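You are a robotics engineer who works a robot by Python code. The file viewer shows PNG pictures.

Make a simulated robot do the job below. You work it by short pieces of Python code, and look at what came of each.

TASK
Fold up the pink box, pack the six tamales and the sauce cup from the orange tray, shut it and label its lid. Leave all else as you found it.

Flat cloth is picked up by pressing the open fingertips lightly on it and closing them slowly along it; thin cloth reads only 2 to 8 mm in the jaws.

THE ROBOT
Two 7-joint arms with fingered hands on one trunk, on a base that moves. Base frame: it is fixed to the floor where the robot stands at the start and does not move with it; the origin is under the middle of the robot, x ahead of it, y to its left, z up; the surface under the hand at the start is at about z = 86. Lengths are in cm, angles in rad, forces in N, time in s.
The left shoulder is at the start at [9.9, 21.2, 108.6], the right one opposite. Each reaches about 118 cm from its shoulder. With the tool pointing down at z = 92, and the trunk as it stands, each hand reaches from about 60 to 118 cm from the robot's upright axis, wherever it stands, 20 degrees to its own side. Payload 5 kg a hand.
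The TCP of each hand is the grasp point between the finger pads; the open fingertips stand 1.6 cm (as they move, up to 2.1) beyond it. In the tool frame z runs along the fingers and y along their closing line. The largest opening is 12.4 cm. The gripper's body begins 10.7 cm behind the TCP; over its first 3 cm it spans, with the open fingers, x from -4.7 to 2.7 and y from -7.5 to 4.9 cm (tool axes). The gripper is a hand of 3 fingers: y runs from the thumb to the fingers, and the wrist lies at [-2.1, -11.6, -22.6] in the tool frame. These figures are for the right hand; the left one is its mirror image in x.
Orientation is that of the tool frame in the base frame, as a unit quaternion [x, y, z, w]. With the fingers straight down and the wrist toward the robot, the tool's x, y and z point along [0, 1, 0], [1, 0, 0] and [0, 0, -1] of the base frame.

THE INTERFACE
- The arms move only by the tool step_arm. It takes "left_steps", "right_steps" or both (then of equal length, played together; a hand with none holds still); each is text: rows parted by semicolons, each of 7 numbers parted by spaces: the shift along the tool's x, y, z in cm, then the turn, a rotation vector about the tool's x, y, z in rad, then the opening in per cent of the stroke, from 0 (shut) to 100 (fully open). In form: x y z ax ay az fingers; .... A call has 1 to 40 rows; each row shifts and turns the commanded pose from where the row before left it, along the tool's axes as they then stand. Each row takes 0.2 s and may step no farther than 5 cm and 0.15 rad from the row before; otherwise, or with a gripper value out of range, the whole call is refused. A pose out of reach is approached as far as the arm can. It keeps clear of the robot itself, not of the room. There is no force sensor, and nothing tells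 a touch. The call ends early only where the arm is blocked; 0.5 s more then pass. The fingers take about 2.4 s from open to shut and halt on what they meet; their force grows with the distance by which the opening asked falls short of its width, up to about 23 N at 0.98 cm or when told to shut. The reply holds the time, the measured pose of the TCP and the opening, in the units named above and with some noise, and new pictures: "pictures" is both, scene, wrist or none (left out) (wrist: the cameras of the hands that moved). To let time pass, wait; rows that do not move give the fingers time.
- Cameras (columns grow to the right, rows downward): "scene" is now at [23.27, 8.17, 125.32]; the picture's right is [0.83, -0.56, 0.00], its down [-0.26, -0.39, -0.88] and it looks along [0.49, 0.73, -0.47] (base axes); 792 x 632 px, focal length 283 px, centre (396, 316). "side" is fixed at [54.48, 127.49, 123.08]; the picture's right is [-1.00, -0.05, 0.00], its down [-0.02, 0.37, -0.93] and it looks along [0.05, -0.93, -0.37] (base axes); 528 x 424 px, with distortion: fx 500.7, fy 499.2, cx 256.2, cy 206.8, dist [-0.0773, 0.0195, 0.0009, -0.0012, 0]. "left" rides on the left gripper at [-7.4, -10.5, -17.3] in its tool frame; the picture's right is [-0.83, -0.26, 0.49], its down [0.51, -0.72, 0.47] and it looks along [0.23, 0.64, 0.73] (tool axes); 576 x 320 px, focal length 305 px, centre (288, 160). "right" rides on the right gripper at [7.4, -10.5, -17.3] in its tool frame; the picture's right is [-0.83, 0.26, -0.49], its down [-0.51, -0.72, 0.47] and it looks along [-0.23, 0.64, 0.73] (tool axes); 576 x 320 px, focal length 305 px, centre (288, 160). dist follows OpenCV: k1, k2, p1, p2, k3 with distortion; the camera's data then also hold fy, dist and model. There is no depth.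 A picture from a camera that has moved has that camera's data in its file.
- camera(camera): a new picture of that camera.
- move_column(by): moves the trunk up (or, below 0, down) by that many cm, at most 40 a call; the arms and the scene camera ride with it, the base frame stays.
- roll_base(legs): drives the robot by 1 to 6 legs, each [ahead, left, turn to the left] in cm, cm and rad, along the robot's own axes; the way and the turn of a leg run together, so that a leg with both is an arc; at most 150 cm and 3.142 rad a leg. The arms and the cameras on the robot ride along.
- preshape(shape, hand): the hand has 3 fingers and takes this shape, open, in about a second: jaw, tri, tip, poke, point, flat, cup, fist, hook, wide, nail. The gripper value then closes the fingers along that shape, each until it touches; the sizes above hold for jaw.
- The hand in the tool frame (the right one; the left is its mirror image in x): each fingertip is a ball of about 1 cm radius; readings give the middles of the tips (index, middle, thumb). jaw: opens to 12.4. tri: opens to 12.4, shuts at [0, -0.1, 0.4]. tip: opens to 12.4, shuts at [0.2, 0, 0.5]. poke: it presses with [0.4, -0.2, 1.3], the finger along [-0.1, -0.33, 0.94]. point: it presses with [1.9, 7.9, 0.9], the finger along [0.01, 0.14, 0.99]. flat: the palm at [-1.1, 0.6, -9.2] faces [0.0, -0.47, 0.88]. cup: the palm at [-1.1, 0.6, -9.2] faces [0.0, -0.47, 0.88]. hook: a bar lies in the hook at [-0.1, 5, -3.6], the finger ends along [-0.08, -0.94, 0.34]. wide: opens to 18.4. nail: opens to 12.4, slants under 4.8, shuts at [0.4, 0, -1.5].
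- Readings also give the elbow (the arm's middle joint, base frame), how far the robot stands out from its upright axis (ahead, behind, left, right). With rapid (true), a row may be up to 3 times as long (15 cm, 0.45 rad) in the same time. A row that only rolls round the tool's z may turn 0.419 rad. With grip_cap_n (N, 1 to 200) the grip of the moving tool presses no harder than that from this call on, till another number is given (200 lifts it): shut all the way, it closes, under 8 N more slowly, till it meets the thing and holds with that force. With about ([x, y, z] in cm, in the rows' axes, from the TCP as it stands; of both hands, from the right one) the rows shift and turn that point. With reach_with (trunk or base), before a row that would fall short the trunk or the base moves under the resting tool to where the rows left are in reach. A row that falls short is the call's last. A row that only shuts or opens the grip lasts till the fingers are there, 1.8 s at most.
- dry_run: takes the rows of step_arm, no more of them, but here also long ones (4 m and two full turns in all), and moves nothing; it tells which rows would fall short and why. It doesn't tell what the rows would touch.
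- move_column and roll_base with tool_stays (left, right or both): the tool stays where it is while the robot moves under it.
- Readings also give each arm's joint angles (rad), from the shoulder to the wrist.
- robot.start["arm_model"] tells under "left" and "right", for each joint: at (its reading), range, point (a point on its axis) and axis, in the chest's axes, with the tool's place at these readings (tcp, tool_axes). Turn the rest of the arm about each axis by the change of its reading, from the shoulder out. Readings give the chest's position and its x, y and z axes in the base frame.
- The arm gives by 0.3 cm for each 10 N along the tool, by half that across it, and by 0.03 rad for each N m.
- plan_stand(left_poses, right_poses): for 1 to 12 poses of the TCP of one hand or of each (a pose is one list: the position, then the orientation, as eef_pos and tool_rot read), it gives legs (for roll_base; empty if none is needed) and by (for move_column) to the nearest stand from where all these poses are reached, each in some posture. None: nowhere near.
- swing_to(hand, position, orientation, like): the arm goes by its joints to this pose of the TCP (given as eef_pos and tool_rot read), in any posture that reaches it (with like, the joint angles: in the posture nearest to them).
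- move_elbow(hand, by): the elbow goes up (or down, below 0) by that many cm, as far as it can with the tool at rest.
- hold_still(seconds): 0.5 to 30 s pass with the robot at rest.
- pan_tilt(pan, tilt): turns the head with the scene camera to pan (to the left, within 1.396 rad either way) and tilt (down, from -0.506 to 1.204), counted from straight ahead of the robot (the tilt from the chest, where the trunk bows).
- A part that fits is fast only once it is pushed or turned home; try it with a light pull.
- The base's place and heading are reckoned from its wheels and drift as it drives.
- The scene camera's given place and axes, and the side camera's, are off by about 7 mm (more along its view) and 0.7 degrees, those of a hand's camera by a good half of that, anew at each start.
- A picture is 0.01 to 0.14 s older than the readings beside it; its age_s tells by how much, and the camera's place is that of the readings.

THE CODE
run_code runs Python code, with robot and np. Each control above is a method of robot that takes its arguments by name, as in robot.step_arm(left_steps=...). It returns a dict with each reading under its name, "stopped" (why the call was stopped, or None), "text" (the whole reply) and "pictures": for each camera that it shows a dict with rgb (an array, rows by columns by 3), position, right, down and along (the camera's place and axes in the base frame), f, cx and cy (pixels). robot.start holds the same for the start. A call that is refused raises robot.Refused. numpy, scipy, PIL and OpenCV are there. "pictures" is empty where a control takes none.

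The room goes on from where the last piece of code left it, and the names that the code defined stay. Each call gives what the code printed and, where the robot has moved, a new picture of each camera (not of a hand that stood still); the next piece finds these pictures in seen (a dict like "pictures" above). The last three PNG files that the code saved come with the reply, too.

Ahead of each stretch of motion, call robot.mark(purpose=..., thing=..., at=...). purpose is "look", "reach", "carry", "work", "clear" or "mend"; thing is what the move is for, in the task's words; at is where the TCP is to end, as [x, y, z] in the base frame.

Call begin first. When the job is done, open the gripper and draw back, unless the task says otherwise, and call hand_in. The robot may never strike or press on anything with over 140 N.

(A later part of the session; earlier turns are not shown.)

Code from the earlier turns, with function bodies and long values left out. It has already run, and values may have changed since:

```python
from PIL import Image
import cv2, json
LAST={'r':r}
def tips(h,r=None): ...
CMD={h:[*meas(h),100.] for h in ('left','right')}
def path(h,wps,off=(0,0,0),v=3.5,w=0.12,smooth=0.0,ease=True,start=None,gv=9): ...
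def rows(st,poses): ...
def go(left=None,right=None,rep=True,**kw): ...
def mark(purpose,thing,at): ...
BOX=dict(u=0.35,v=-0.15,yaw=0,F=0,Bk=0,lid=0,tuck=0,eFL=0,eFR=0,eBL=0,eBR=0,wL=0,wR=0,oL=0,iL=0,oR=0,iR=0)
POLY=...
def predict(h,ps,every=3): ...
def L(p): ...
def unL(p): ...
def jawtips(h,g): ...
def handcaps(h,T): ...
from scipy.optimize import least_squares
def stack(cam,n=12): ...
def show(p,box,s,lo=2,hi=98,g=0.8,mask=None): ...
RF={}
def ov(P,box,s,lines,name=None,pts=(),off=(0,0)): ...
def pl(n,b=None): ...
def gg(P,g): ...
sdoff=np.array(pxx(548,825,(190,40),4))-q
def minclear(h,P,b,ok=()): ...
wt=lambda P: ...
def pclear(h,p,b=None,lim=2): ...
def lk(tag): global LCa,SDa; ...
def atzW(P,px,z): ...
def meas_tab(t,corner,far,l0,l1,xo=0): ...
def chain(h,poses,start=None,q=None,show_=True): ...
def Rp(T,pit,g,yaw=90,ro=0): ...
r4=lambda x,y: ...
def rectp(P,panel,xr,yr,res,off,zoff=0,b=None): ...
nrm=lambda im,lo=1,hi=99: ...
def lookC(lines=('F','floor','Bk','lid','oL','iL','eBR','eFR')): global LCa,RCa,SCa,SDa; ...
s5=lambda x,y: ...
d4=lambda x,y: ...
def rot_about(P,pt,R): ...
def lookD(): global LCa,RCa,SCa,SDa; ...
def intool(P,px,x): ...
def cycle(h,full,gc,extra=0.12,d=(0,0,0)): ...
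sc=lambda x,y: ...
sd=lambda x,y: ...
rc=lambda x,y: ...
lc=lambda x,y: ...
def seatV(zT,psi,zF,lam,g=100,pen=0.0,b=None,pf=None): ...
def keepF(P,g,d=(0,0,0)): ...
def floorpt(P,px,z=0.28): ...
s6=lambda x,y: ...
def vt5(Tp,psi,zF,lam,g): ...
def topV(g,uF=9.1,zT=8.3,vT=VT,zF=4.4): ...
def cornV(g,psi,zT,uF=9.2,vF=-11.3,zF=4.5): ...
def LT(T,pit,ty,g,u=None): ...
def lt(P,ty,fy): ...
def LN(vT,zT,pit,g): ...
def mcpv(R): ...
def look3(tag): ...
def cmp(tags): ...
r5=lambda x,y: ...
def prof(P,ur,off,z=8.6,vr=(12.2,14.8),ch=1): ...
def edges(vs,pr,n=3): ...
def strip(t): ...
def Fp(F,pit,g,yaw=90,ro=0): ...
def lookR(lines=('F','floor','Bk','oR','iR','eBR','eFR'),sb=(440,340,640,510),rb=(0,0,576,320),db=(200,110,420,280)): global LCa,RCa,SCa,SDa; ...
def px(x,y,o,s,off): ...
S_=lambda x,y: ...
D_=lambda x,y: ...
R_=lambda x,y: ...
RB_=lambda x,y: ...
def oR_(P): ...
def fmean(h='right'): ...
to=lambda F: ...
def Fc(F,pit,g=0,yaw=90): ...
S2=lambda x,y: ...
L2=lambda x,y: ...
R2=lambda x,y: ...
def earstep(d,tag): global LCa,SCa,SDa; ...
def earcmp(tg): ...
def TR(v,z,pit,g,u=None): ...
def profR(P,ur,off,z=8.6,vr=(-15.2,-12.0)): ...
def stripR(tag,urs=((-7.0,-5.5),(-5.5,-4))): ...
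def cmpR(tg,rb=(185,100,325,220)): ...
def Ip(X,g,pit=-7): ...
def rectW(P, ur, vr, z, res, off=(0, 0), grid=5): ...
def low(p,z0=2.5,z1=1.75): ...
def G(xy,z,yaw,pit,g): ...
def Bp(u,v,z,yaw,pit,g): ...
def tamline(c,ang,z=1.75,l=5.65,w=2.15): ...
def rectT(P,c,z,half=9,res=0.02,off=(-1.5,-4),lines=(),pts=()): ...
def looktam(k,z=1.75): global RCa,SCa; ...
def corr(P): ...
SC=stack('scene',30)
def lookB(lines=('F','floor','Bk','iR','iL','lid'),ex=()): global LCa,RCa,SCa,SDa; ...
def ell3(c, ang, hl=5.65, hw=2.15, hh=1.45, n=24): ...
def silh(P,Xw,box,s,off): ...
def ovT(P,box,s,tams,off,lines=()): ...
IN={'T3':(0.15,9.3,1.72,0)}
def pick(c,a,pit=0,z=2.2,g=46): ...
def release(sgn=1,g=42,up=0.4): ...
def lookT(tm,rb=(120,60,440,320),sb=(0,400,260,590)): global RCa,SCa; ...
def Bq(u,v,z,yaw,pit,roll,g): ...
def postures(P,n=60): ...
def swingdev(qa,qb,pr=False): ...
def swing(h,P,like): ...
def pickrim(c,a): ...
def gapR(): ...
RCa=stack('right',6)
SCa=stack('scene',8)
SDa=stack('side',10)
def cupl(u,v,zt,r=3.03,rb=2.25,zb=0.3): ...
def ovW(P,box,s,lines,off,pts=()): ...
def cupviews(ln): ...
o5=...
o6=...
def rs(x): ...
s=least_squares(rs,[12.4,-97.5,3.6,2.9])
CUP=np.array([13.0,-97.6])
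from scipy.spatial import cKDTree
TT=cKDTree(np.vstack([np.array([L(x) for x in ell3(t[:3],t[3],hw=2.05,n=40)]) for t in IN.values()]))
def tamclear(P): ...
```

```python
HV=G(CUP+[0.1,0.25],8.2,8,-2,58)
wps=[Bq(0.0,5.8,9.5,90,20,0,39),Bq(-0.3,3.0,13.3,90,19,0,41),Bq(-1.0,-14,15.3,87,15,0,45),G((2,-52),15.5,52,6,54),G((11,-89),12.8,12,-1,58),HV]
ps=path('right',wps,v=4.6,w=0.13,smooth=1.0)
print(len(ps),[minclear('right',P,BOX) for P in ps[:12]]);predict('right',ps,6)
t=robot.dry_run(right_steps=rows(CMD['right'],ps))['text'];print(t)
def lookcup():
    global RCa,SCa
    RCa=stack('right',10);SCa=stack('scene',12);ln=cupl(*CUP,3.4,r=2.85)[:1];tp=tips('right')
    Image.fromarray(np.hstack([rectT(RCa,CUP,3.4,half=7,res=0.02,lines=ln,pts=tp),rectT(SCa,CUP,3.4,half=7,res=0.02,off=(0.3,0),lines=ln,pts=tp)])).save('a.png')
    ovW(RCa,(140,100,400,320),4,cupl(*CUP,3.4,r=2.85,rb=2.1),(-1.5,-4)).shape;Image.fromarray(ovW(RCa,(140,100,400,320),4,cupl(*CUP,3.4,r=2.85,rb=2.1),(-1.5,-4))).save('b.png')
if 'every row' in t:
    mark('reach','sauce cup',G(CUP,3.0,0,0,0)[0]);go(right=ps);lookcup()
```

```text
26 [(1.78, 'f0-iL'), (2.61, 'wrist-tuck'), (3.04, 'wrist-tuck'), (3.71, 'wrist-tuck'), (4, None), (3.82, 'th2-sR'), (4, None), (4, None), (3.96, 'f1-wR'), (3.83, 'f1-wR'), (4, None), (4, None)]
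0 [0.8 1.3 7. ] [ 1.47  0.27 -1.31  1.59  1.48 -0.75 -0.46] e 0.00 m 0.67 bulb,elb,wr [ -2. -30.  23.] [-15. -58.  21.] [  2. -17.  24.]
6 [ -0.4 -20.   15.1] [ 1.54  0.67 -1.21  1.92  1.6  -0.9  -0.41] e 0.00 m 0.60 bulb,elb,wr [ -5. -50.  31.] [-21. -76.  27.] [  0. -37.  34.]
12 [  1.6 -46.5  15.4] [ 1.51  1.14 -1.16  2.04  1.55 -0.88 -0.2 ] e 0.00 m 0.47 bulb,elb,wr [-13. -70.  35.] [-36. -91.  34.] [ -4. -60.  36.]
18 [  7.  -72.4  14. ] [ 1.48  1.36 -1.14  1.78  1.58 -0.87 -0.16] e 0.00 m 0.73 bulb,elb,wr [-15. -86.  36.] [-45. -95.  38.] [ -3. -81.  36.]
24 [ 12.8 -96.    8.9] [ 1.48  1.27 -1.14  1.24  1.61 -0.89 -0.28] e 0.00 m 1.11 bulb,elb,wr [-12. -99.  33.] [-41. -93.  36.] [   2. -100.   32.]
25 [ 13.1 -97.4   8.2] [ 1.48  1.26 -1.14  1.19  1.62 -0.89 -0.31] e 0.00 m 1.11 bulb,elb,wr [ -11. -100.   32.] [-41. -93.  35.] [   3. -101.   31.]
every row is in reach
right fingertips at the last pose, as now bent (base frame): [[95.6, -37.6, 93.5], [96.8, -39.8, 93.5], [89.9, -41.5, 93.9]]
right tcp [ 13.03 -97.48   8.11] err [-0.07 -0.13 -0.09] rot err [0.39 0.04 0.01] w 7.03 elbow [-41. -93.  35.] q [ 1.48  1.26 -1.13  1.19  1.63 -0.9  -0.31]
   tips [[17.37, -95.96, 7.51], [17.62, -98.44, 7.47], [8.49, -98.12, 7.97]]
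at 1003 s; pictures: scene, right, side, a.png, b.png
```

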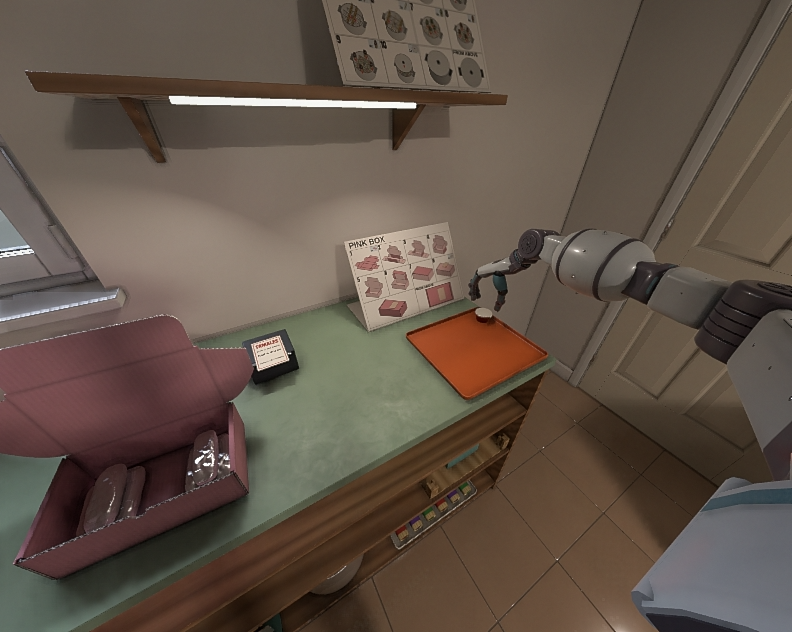

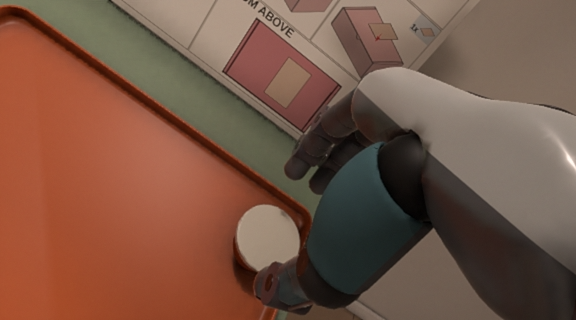

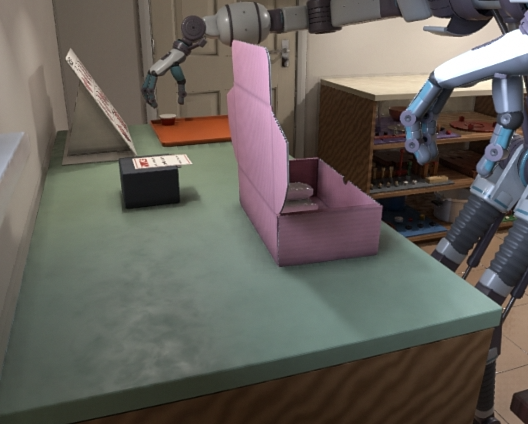

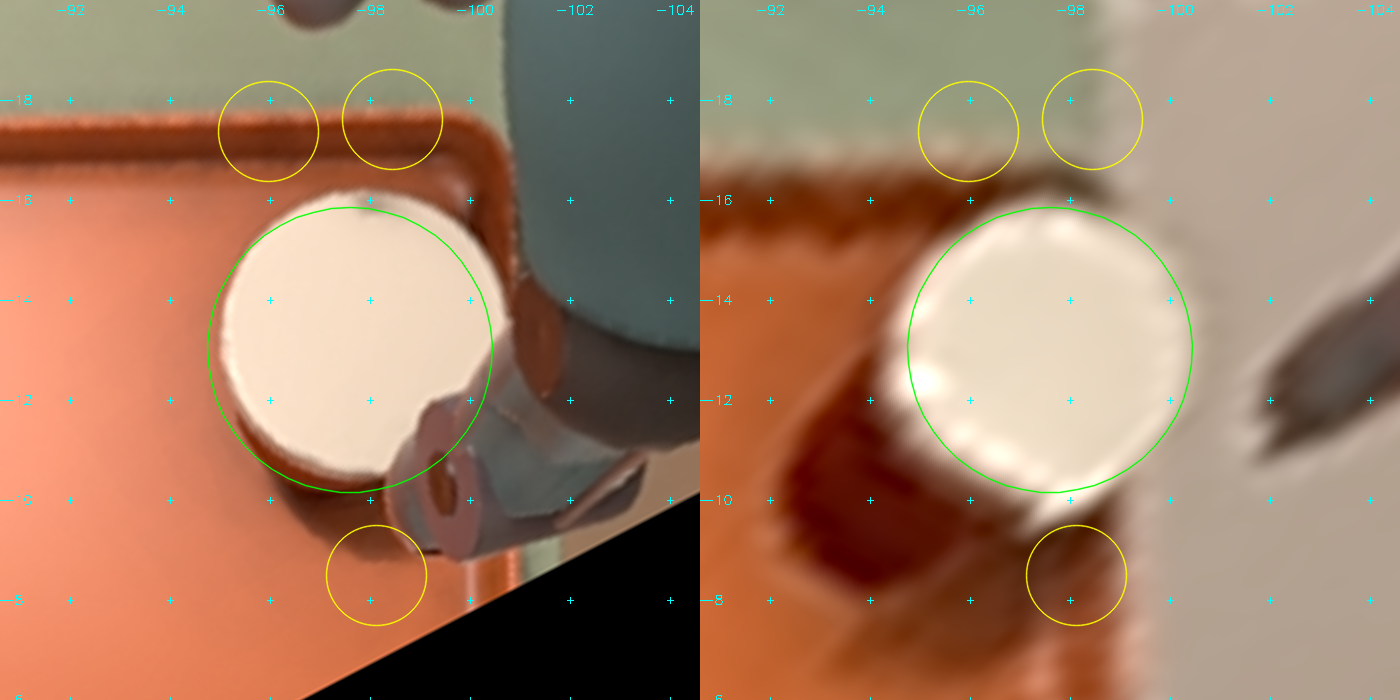

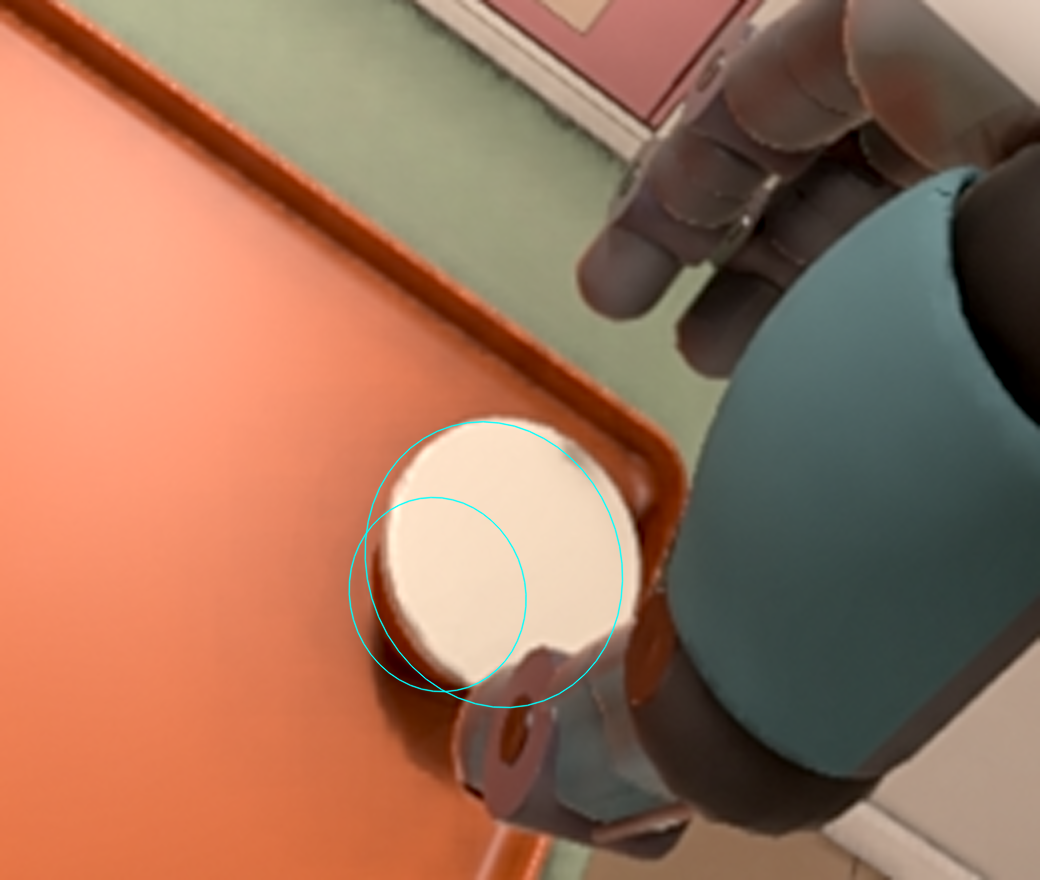

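```python
RF['hcup']=RCa;CUP=np.array([13.35,-97.95])
P=corr(G(CUP+[0.05,0.27],2.95,8,0,58))
go(right=path('right',[[P[0]+[0,0,2.5],P[1],58],P],v=2.0))
go(right=[gg(P,0)],grip_cap_n=6);print(LAST['r']['right_fingertips'],gapR())
RCa=stack('right',6);SCa=stack('scene',8);Image.fromarray(np.hstack([show(RCa,(160,130,400,320),4,hi=99.5),show(SCa,(440,255,540,350),8,hi=99.5)])).save('b.png')
Image.fromarray(show(RF['hcup'],(200,0,450,150),6,hi=99.5)).save('c.png')
```

```text
right tcp [ 13.39 -97.37   2.93] err [-0.08  0.19 -0.11] rot err [ 0.02  0.16 -0.08] w 7.03 elbow [-40. -93.  34.] q [ 1.39  1.23 -1.12  1.15  1.66 -0.79 -0.36]
   tips [[17.76, -95.86, 2.47], [18.0, -98.34, 2.44], [8.86, -98.01, 2.64]]
right tcp [ 13.4  -97.38   2.91] err [-0.07  0.17 -0.13] rot err [ 0.1   0.23 -0.08] w 4.77 elbow [-40. -93.  34.] q [ 1.39  1.23 -1.12  1.15  1.66 -0.79 -0.36]
   tips [[16.36, -96.04, 2.46], [16.73, -98.5, 2.32], [9.72, -97.92, 2.59]]
[[0.92, 3.12, 0.44], [-1.57, 3.15, 0.57], [-0.03, -3.72, 0.33]] 4.855
at 1006 s; pictures: scene, right, side, b.png, c.png
```

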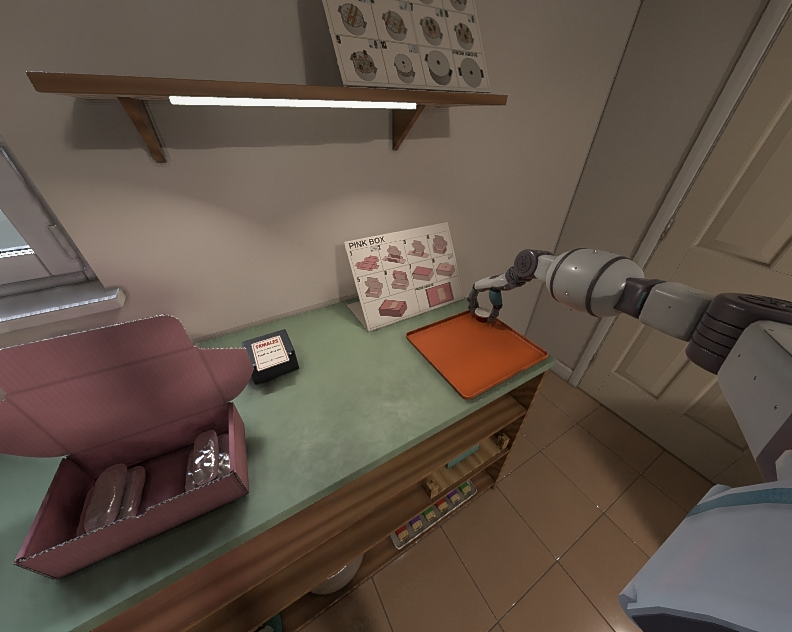

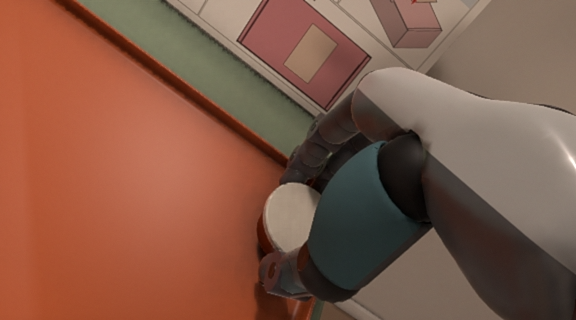

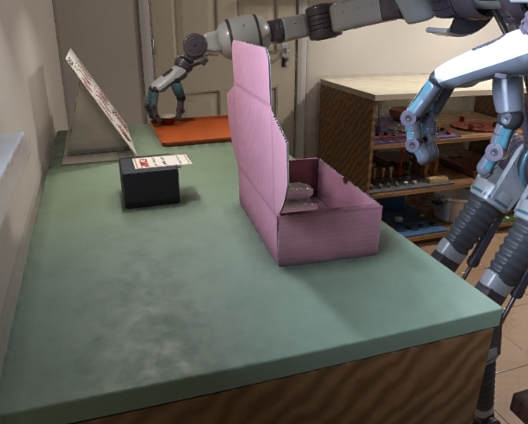

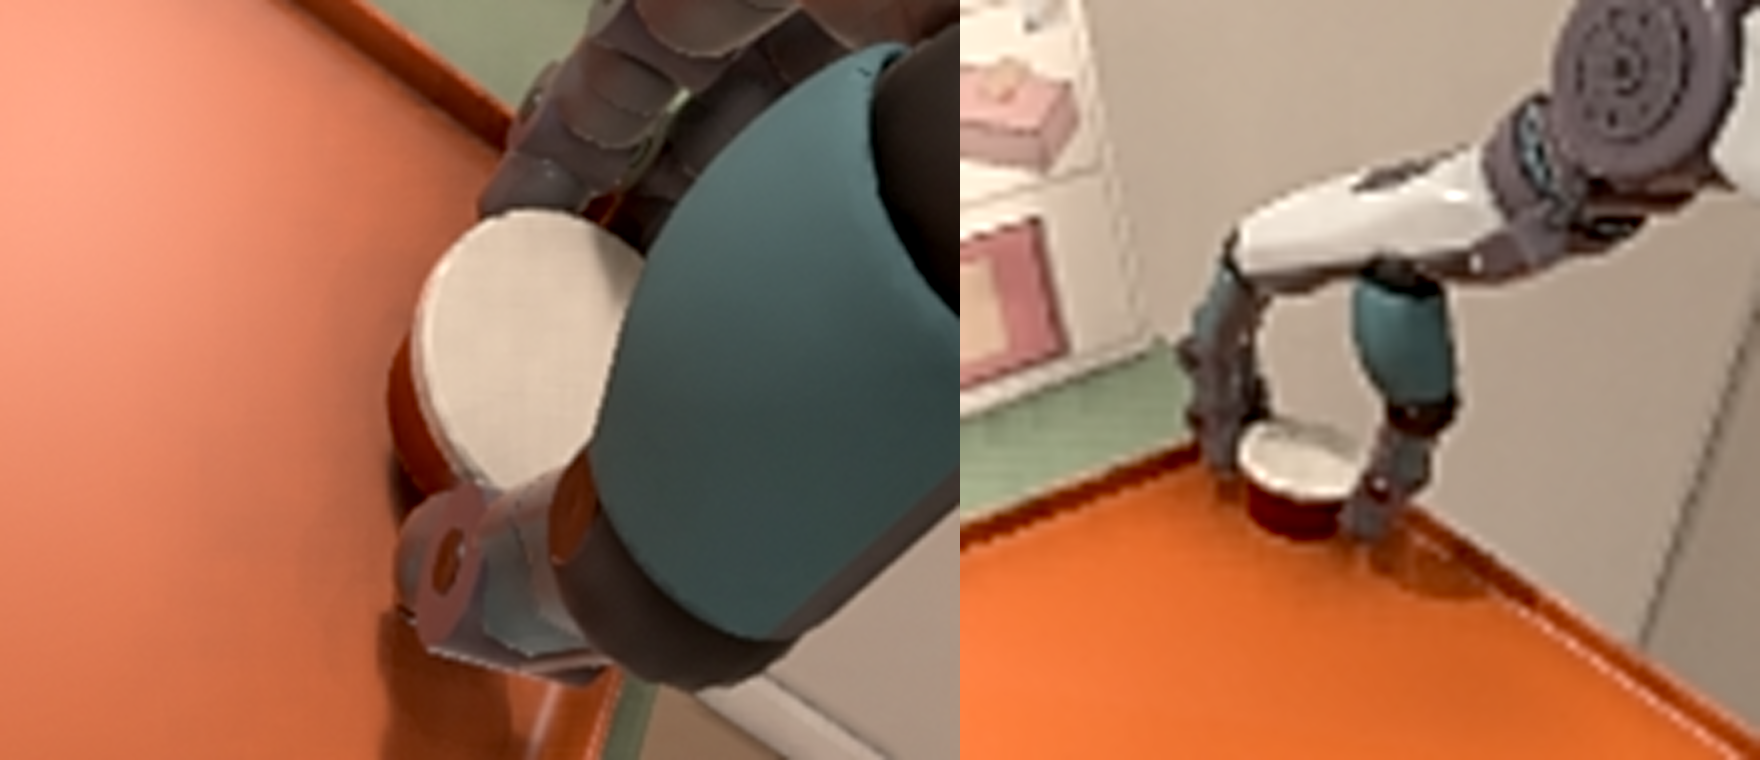

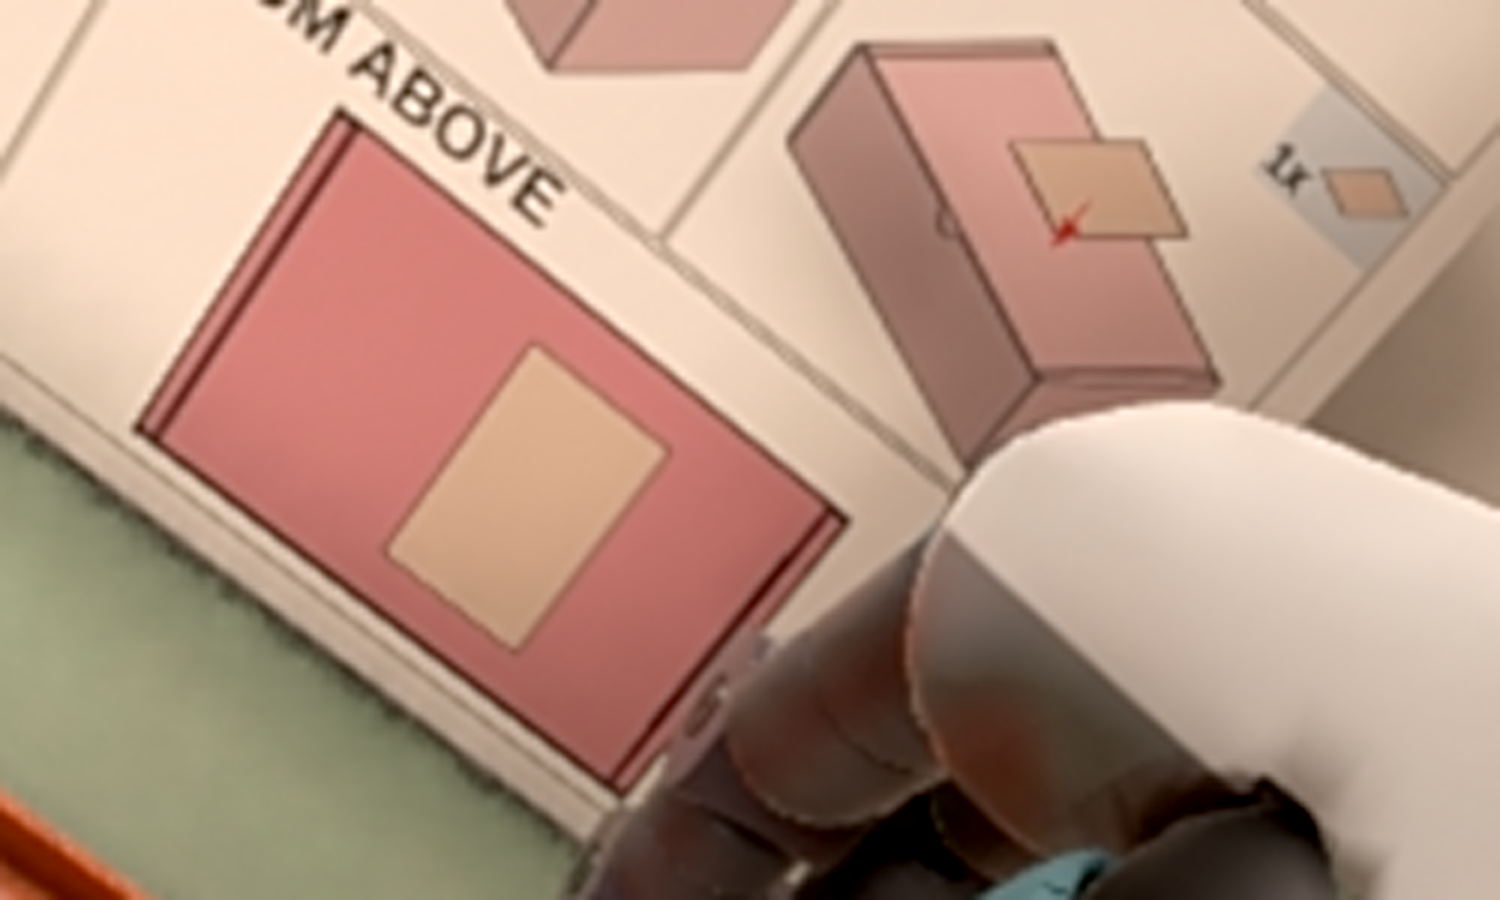

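```python
Hh=cv2.getPerspectiveTransform(np.float32([(340,107),(848,520),(620,795),(137,428)]),np.float32([(8.3,14),(8.3,-14),(-8.3,-14),(-8.3,14)]))
lab=cv2.perspectiveTransform(np.float32([[(536,342),(672,451),(517,655),(386,552),(360,122),(827,503)]]),Hh)[0];print(lab.round(2),lab[:4].mean(0))
p0,R0,_=CMD['right']
T=Bq(-0.55,0.15,9.5,6,0,0,0)
wps=[[p0+[-0.3,0.2,4],R0,0],G((9,-88),12,8,0,0),G((-1.5,-50),14.5,6,0,0),Bq(-2,-14,14.3,6,0,0,0),Bq(-0.7,-1.0,13.5,6,0,0,0),T]
ps=path('right',wps,v=3.9,w=0.115,smooth=0.9,ease=True)
ps=[[p0+[0,0,0.4],R0,0]]+ps
print(len(ps),[minclear('right',[P[0],P[1],42],BOX) for P in ps[-12:]]);predict('right',ps,6)
t=robot.dry_run(right_steps=rows(CMD['right'],ps))['text'];print(t)
```

```text
[[  5.82   1.71]
 [  5.83  -5.9 ]
 [ -5.9   -5.98]
 [ -5.81   1.69]
 [  8.34  12.99]
 [  8.3  -12.78]] [-0.02 -2.12]
30 [(4, None), (4, None), (4, None), (2.57, 'f0-wR'), (1.91, 'f1-wR'), (1.91, 'f1-wR'), (1.79, 'f1-wR'), (1.49, 'f1-lid'), (1.13, 'f1-lid'), (0.83, 'f1-lid'), (0.68, 'f1-lid'), (0.61, 'f1-lid')]
0 [ 13.5 -97.6   3.4] [ 1.39  1.23 -1.12  1.15  1.66 -0.79 -0.36] e 0.00 m 1.12 bulb,elb,wr [ -11. -100.   28.] [-40. -93.  33.] [   2. -101.   26.]
6 [  8.  -84.3  12.1] [ 1.44  1.4  -1.13  1.67  1.39 -0.86  0.14] e 0.00 m 0.85 bulb,elb,wr [-17. -91.  36.] [-47. -95.  38.] [ -3. -88.  35.]
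12 [  1.9 -62.4  13.7] [ 1.45  1.32 -1.13  2.13  1.   -1.08  0.76] e 0.00 m 0.39 bulb,elb,wr [-19. -76.  36.] [-43. -94.  36.] [ -9. -66.  36.]
18 [ -1.6 -40.   14.4] [ 1.52  0.91 -1.19  2.29  0.77 -1.51  1.17] e 0.00 m 0.22 bulb,elb,wr [-17. -57.  34.] [-28. -84.  30.] [-13. -43.  37.]
24 [ -1.4 -17.2  14.2] [ 1.58  0.38 -1.31  2.08  0.64 -1.76  1.38] e 0.00 m 0.25 bulb,elb,wr [-12. -34.  33.] [-14. -63.  26.] [-13. -20.  37.]
29 [ 0.1 -4.9  9.5] [ 1.57  0.13 -1.4   1.83  0.55 -1.71  1.42] e 0.00 m 0.29 bulb,elb,wr [-11. -22.  29.] [-13. -52.  24.] [-11.  -8.  32.]
every row is in reach
right fingertips at the last pose, as now bent (base frame): [[53.5, 45.5, 95.1], [54.6, 43.2, 95.1], [47.7, 42.0, 95.3]]
at 1006 s; pictures: scene, side
```

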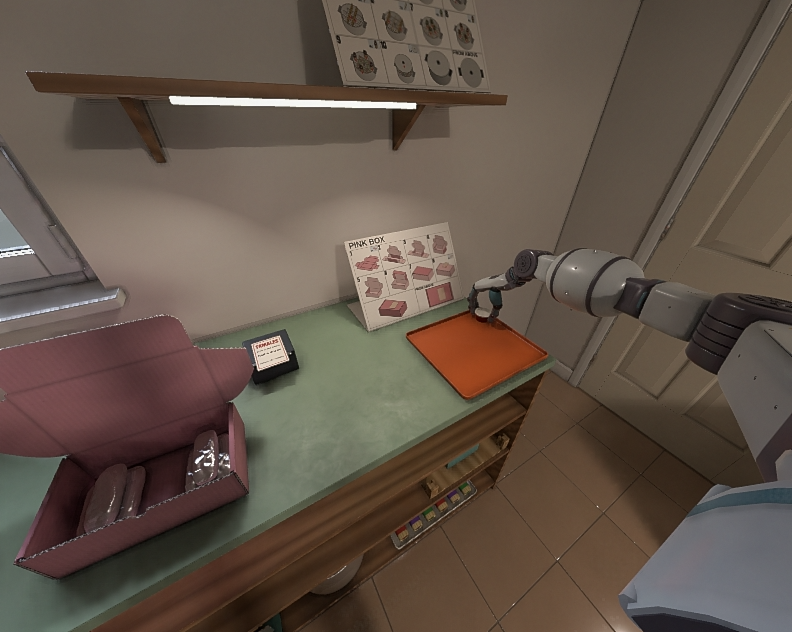

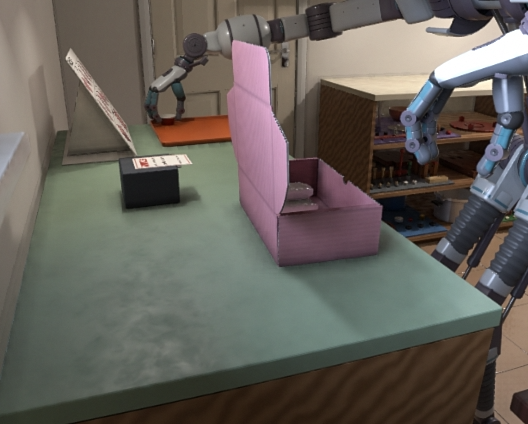

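```python
mark('carry','sauce cup',Bq(-0.55,0.15,2.9,6,0,0,0)[0]);go(right=ps);print(gapR(),LAST['r']['right_fingertips'])
SDa=stack('side',10);LCa=stack('left',8);RCa=stack('right',8)
tp=[unL(t) for t in tips('right')]
a=ov(SDa,(220,110,400,280),6,[pl('F'),pl('Bk'),pl('lid')],off=sdoff,pts=tp);Image.fromarray(a).save('a.png')
Image.fromarray(ovT(RCa,(60,0,500,320),3,IN.values(),(-1.5,-4),[pl('F'),pl('Bk')])).save('b.png')
Image.fromarray(show(LCa,(170,0,450,220),4,hi=99)).save('c.png')
```

```text
right tcp [ 0.26 -4.65  9.4 ] err [ 0.11  0.26 -0.1 ] rot err [ 0.14 -0.18 -0.26] w 4.53 elbow [-12. -51.  25.] q [ 1.58  0.13 -1.41  1.82  0.56 -1.71  1.44]
   tips [[3.16, -3.53, 8.92], [3.57, -5.94, 8.94], [-3.17, -4.89, 9.08]]
4.535 [[0.9, 2.98, 0.49], [-1.53, 3.21, 0.47], [0.02, -3.44, 0.31]]
at 1012 s; pictures: scene, right, side, a.png, b.png, c.png
```

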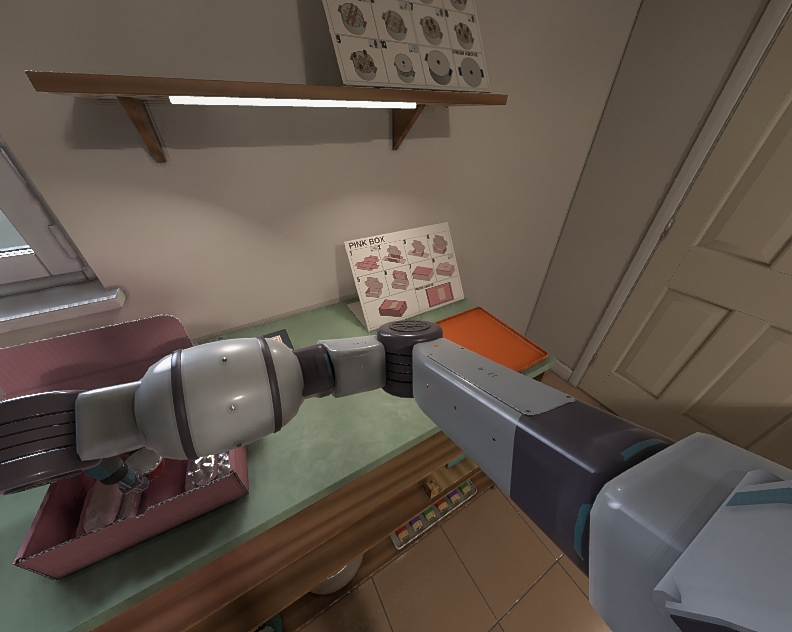

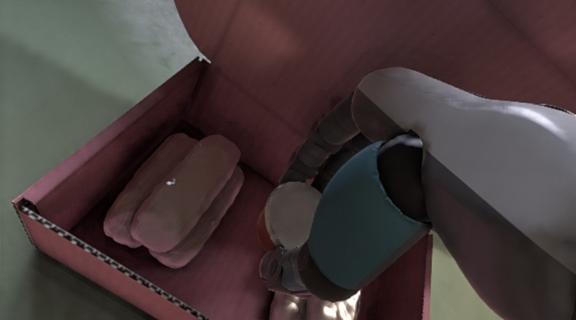

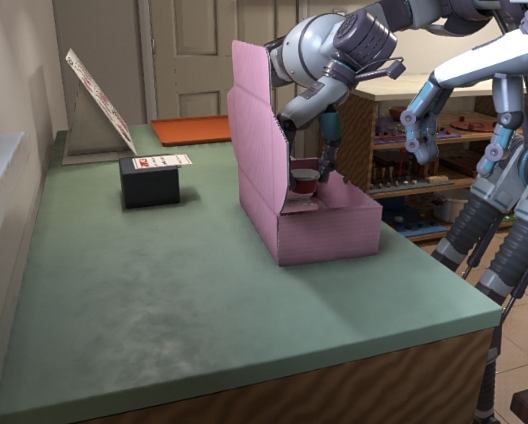

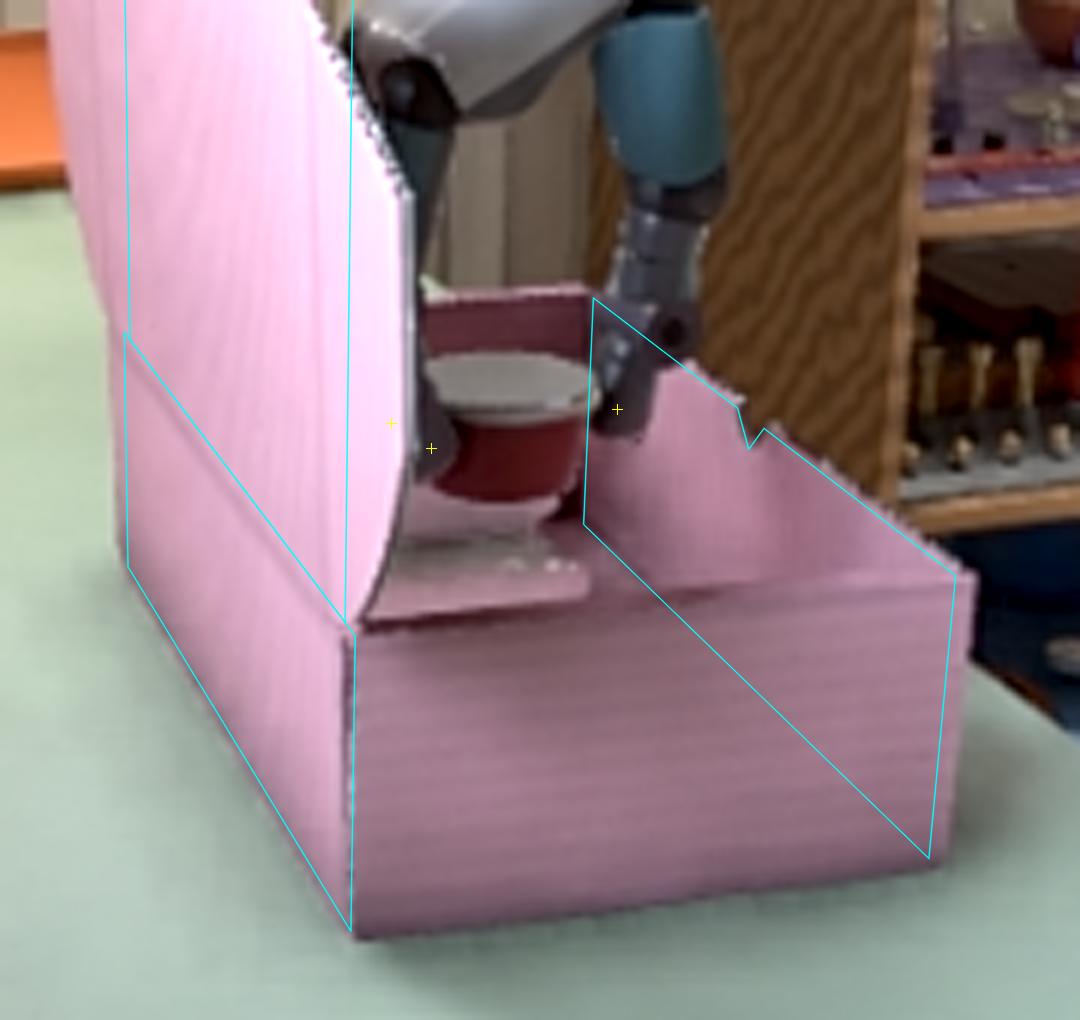

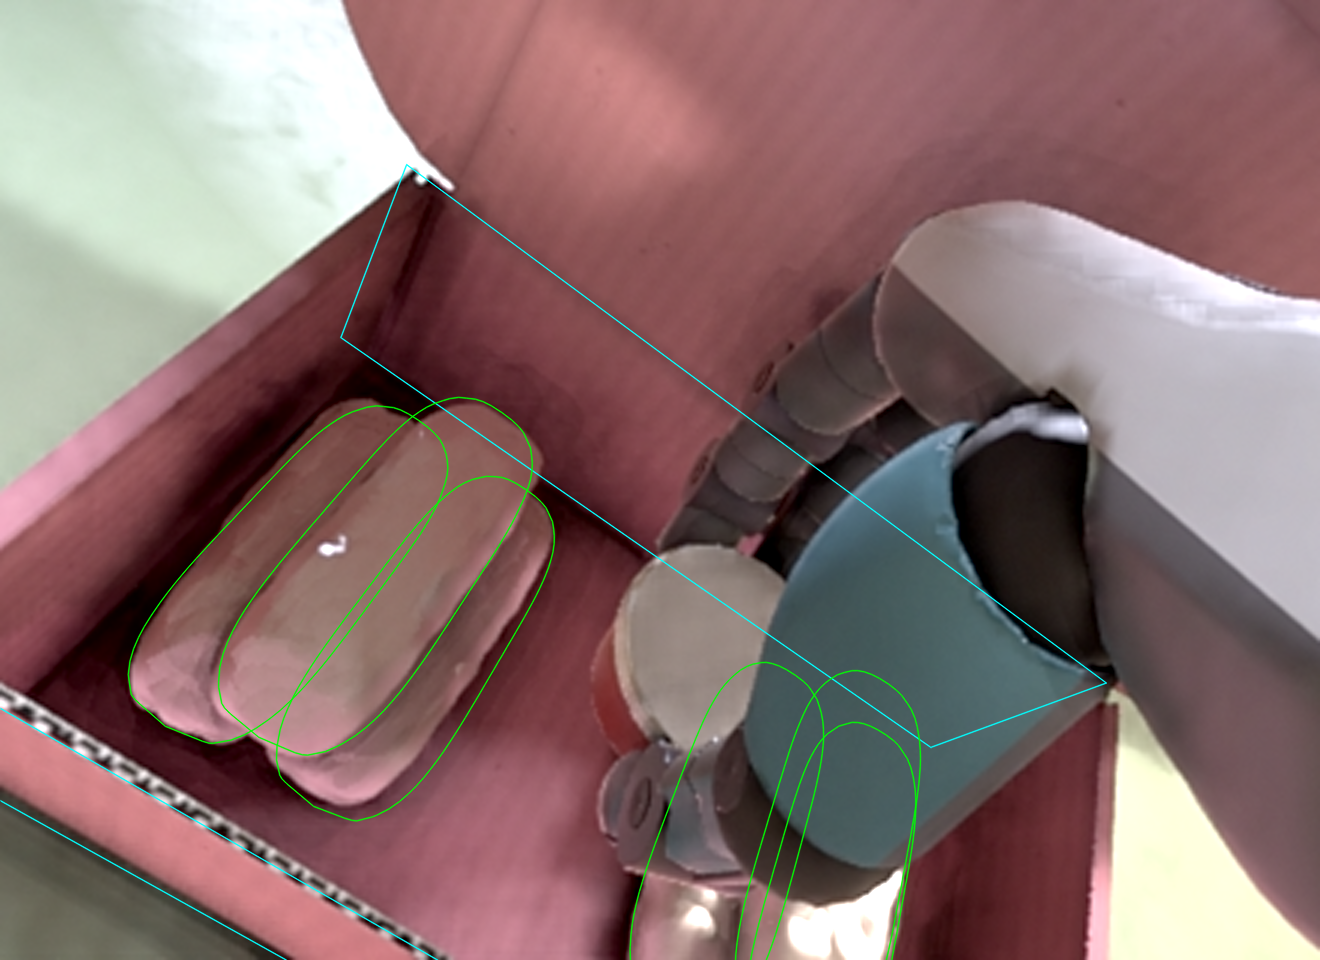

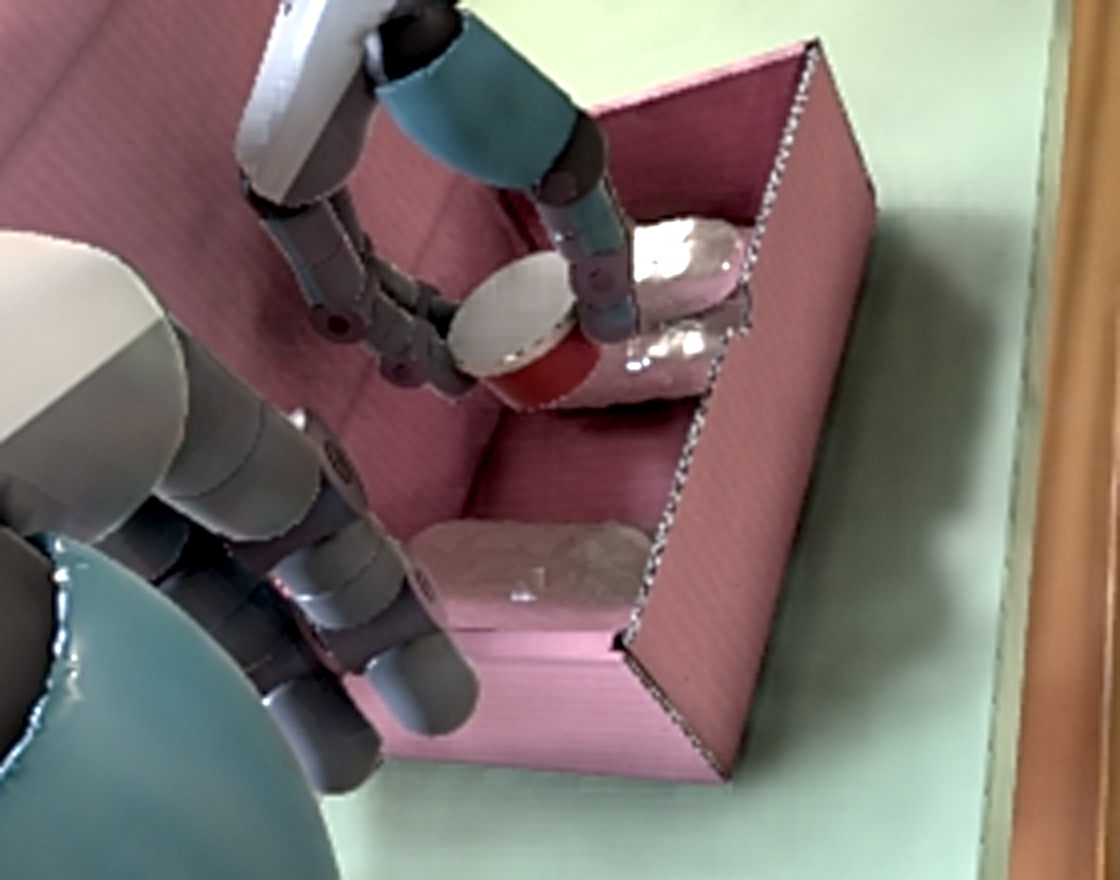

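```python
P=Bq(-0.65,0.1,3.0,6,0,0,0)
go(right=path('right',[P],v=1.5))
go(right=[gg(P,46),gg(P,52),gg(P,55),gg(P,55)]);print(LAST['r']['right_fingertips'])
RCa=stack('right',8);LCa=stack('left',8)
Image.fromarray(np.hstack([show(RCa,(100,80,420,320),3,hi=99),show(LCa,(200,20,420,200),4,hi=99)])).save('b.png')
```

```text
right tcp [ 0.02 -4.88  2.92] err [-0.02  0.08 -0.08] rot err [ 0.3  -0.2  -0.26] w 4.56 elbow [-14. -52.  22.] q [ 1.51  0.14 -1.47  1.78  0.48 -1.63  1.46]
   tips [[2.93, -3.76, 2.45], [3.31, -6.26, 2.37], [-3.45, -5.04, 2.58]]
right tcp [ 0.02 -4.88  2.94] err [-0.02  0.08 -0.06] rot err [ 0.3  -0.2  -0.26] w 6.69 elbow [-14. -52.  22.] q [ 1.51  0.14 -1.47  1.79  0.48 -1.63  1.46]
   tips [[4.35, -3.64, 2.49], [4.42, -6.18, 2.51], [-4.48, -5.16, 2.5]]
[[0.91, 4.41, 0.47], [-1.63, 4.29, 0.44], [0.05, -4.51, 0.42]]
at 1016 s; pictures: scene, right, side, b.png
```

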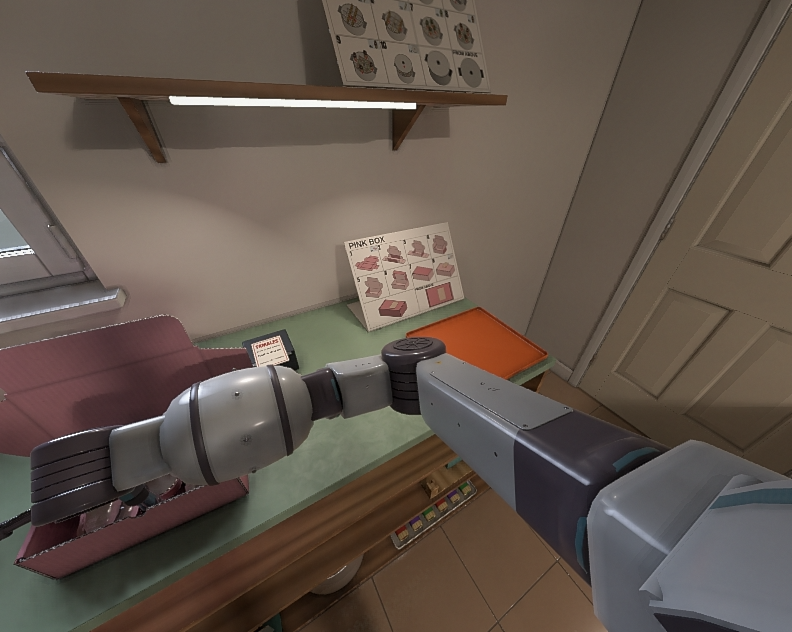

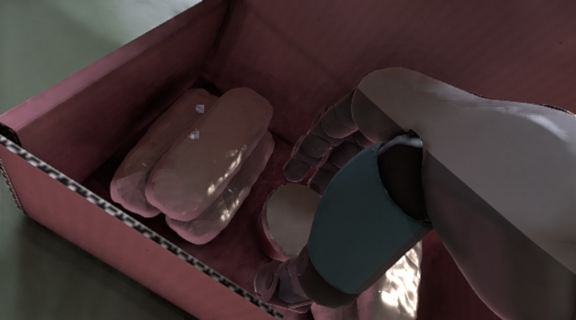

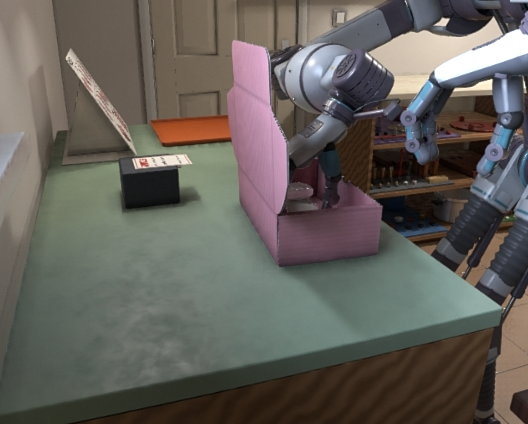

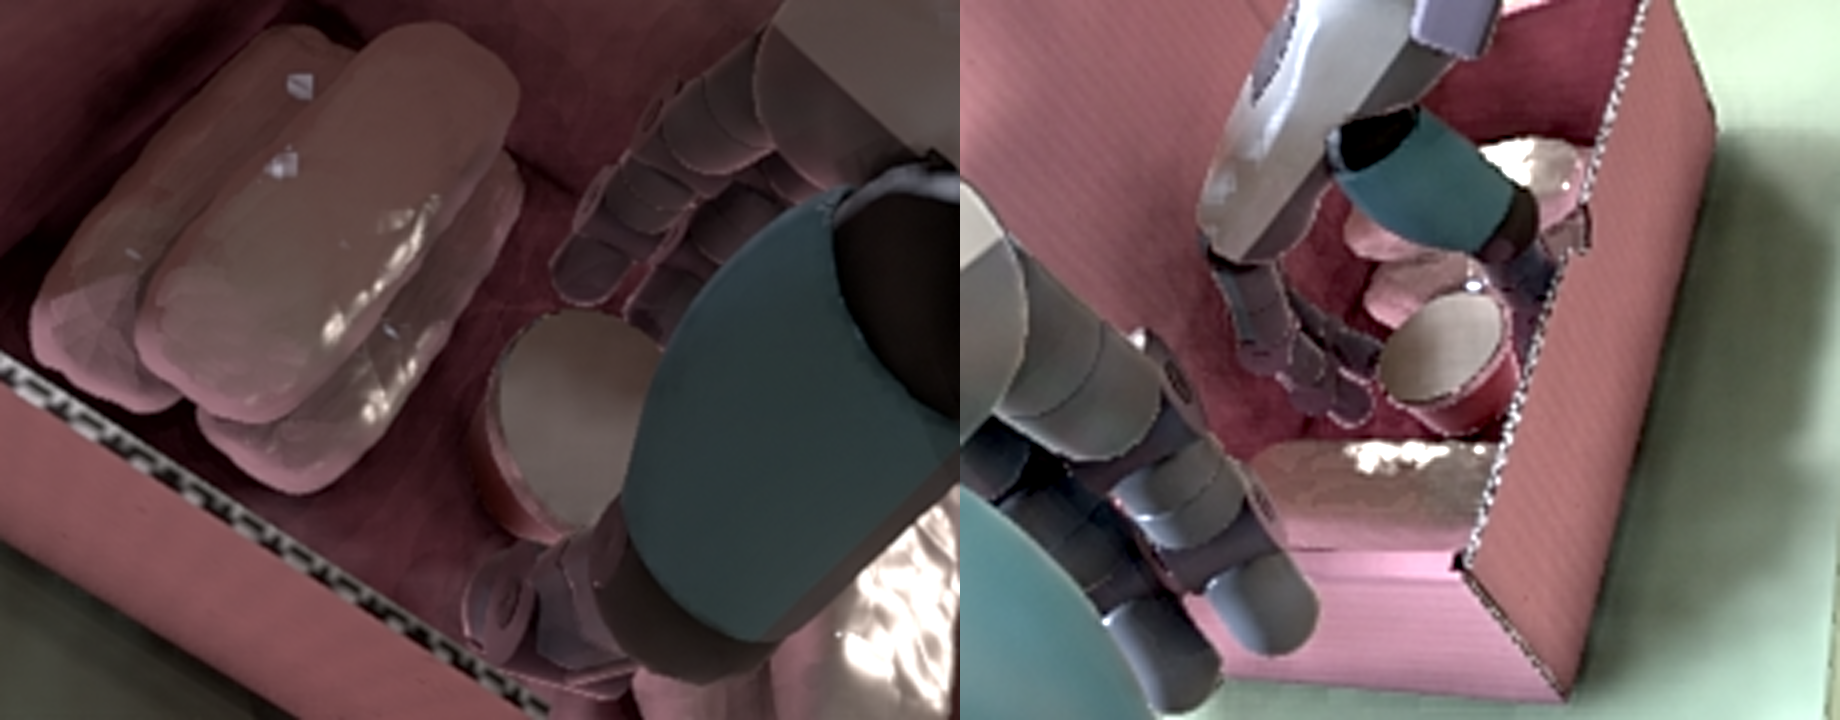

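```python
for k in ('wL','wR','tuck','lid'): print(k,np.round(POLY[k],2).tolist())
LCa=stack('left',10);SDa=stack('side',8)
ov(LCa,(60,0,400,260),3.5,[pl(k) for k in ('wL','lid','tuck','oL')],name='a.png',off=(-2,-6))
ov(SC,(0,300,270,480),5,[pl(k) for k in ('wL','wR','lid','tuck')],name='b.png',off=(0.3,-1.5))
```

```text
wL [[0.2, 0.0], [0.7, 2.0], [2.8, 4.6], [7.0, 7.5], [12.5, 7.5], [15.3, 0.0]]
wR [[0.2, 0.0], [0.7, -2.0], [2.8, -4.6], [7.0, -7.5], [12.5, -7.5], [15.3, 0.0]]
tuck [[0.0, -12.2], [6.7, -12.2], [7.7, -11.0], [7.7, 11.0], [6.7, 12.2], [0.0, 12.2]]
lid [[0.0, -12.55], [16.0, -12.55], [16.0, 12.55], [0.0, 12.55]]
at 1016 s; pictures: a.png, b.png
```

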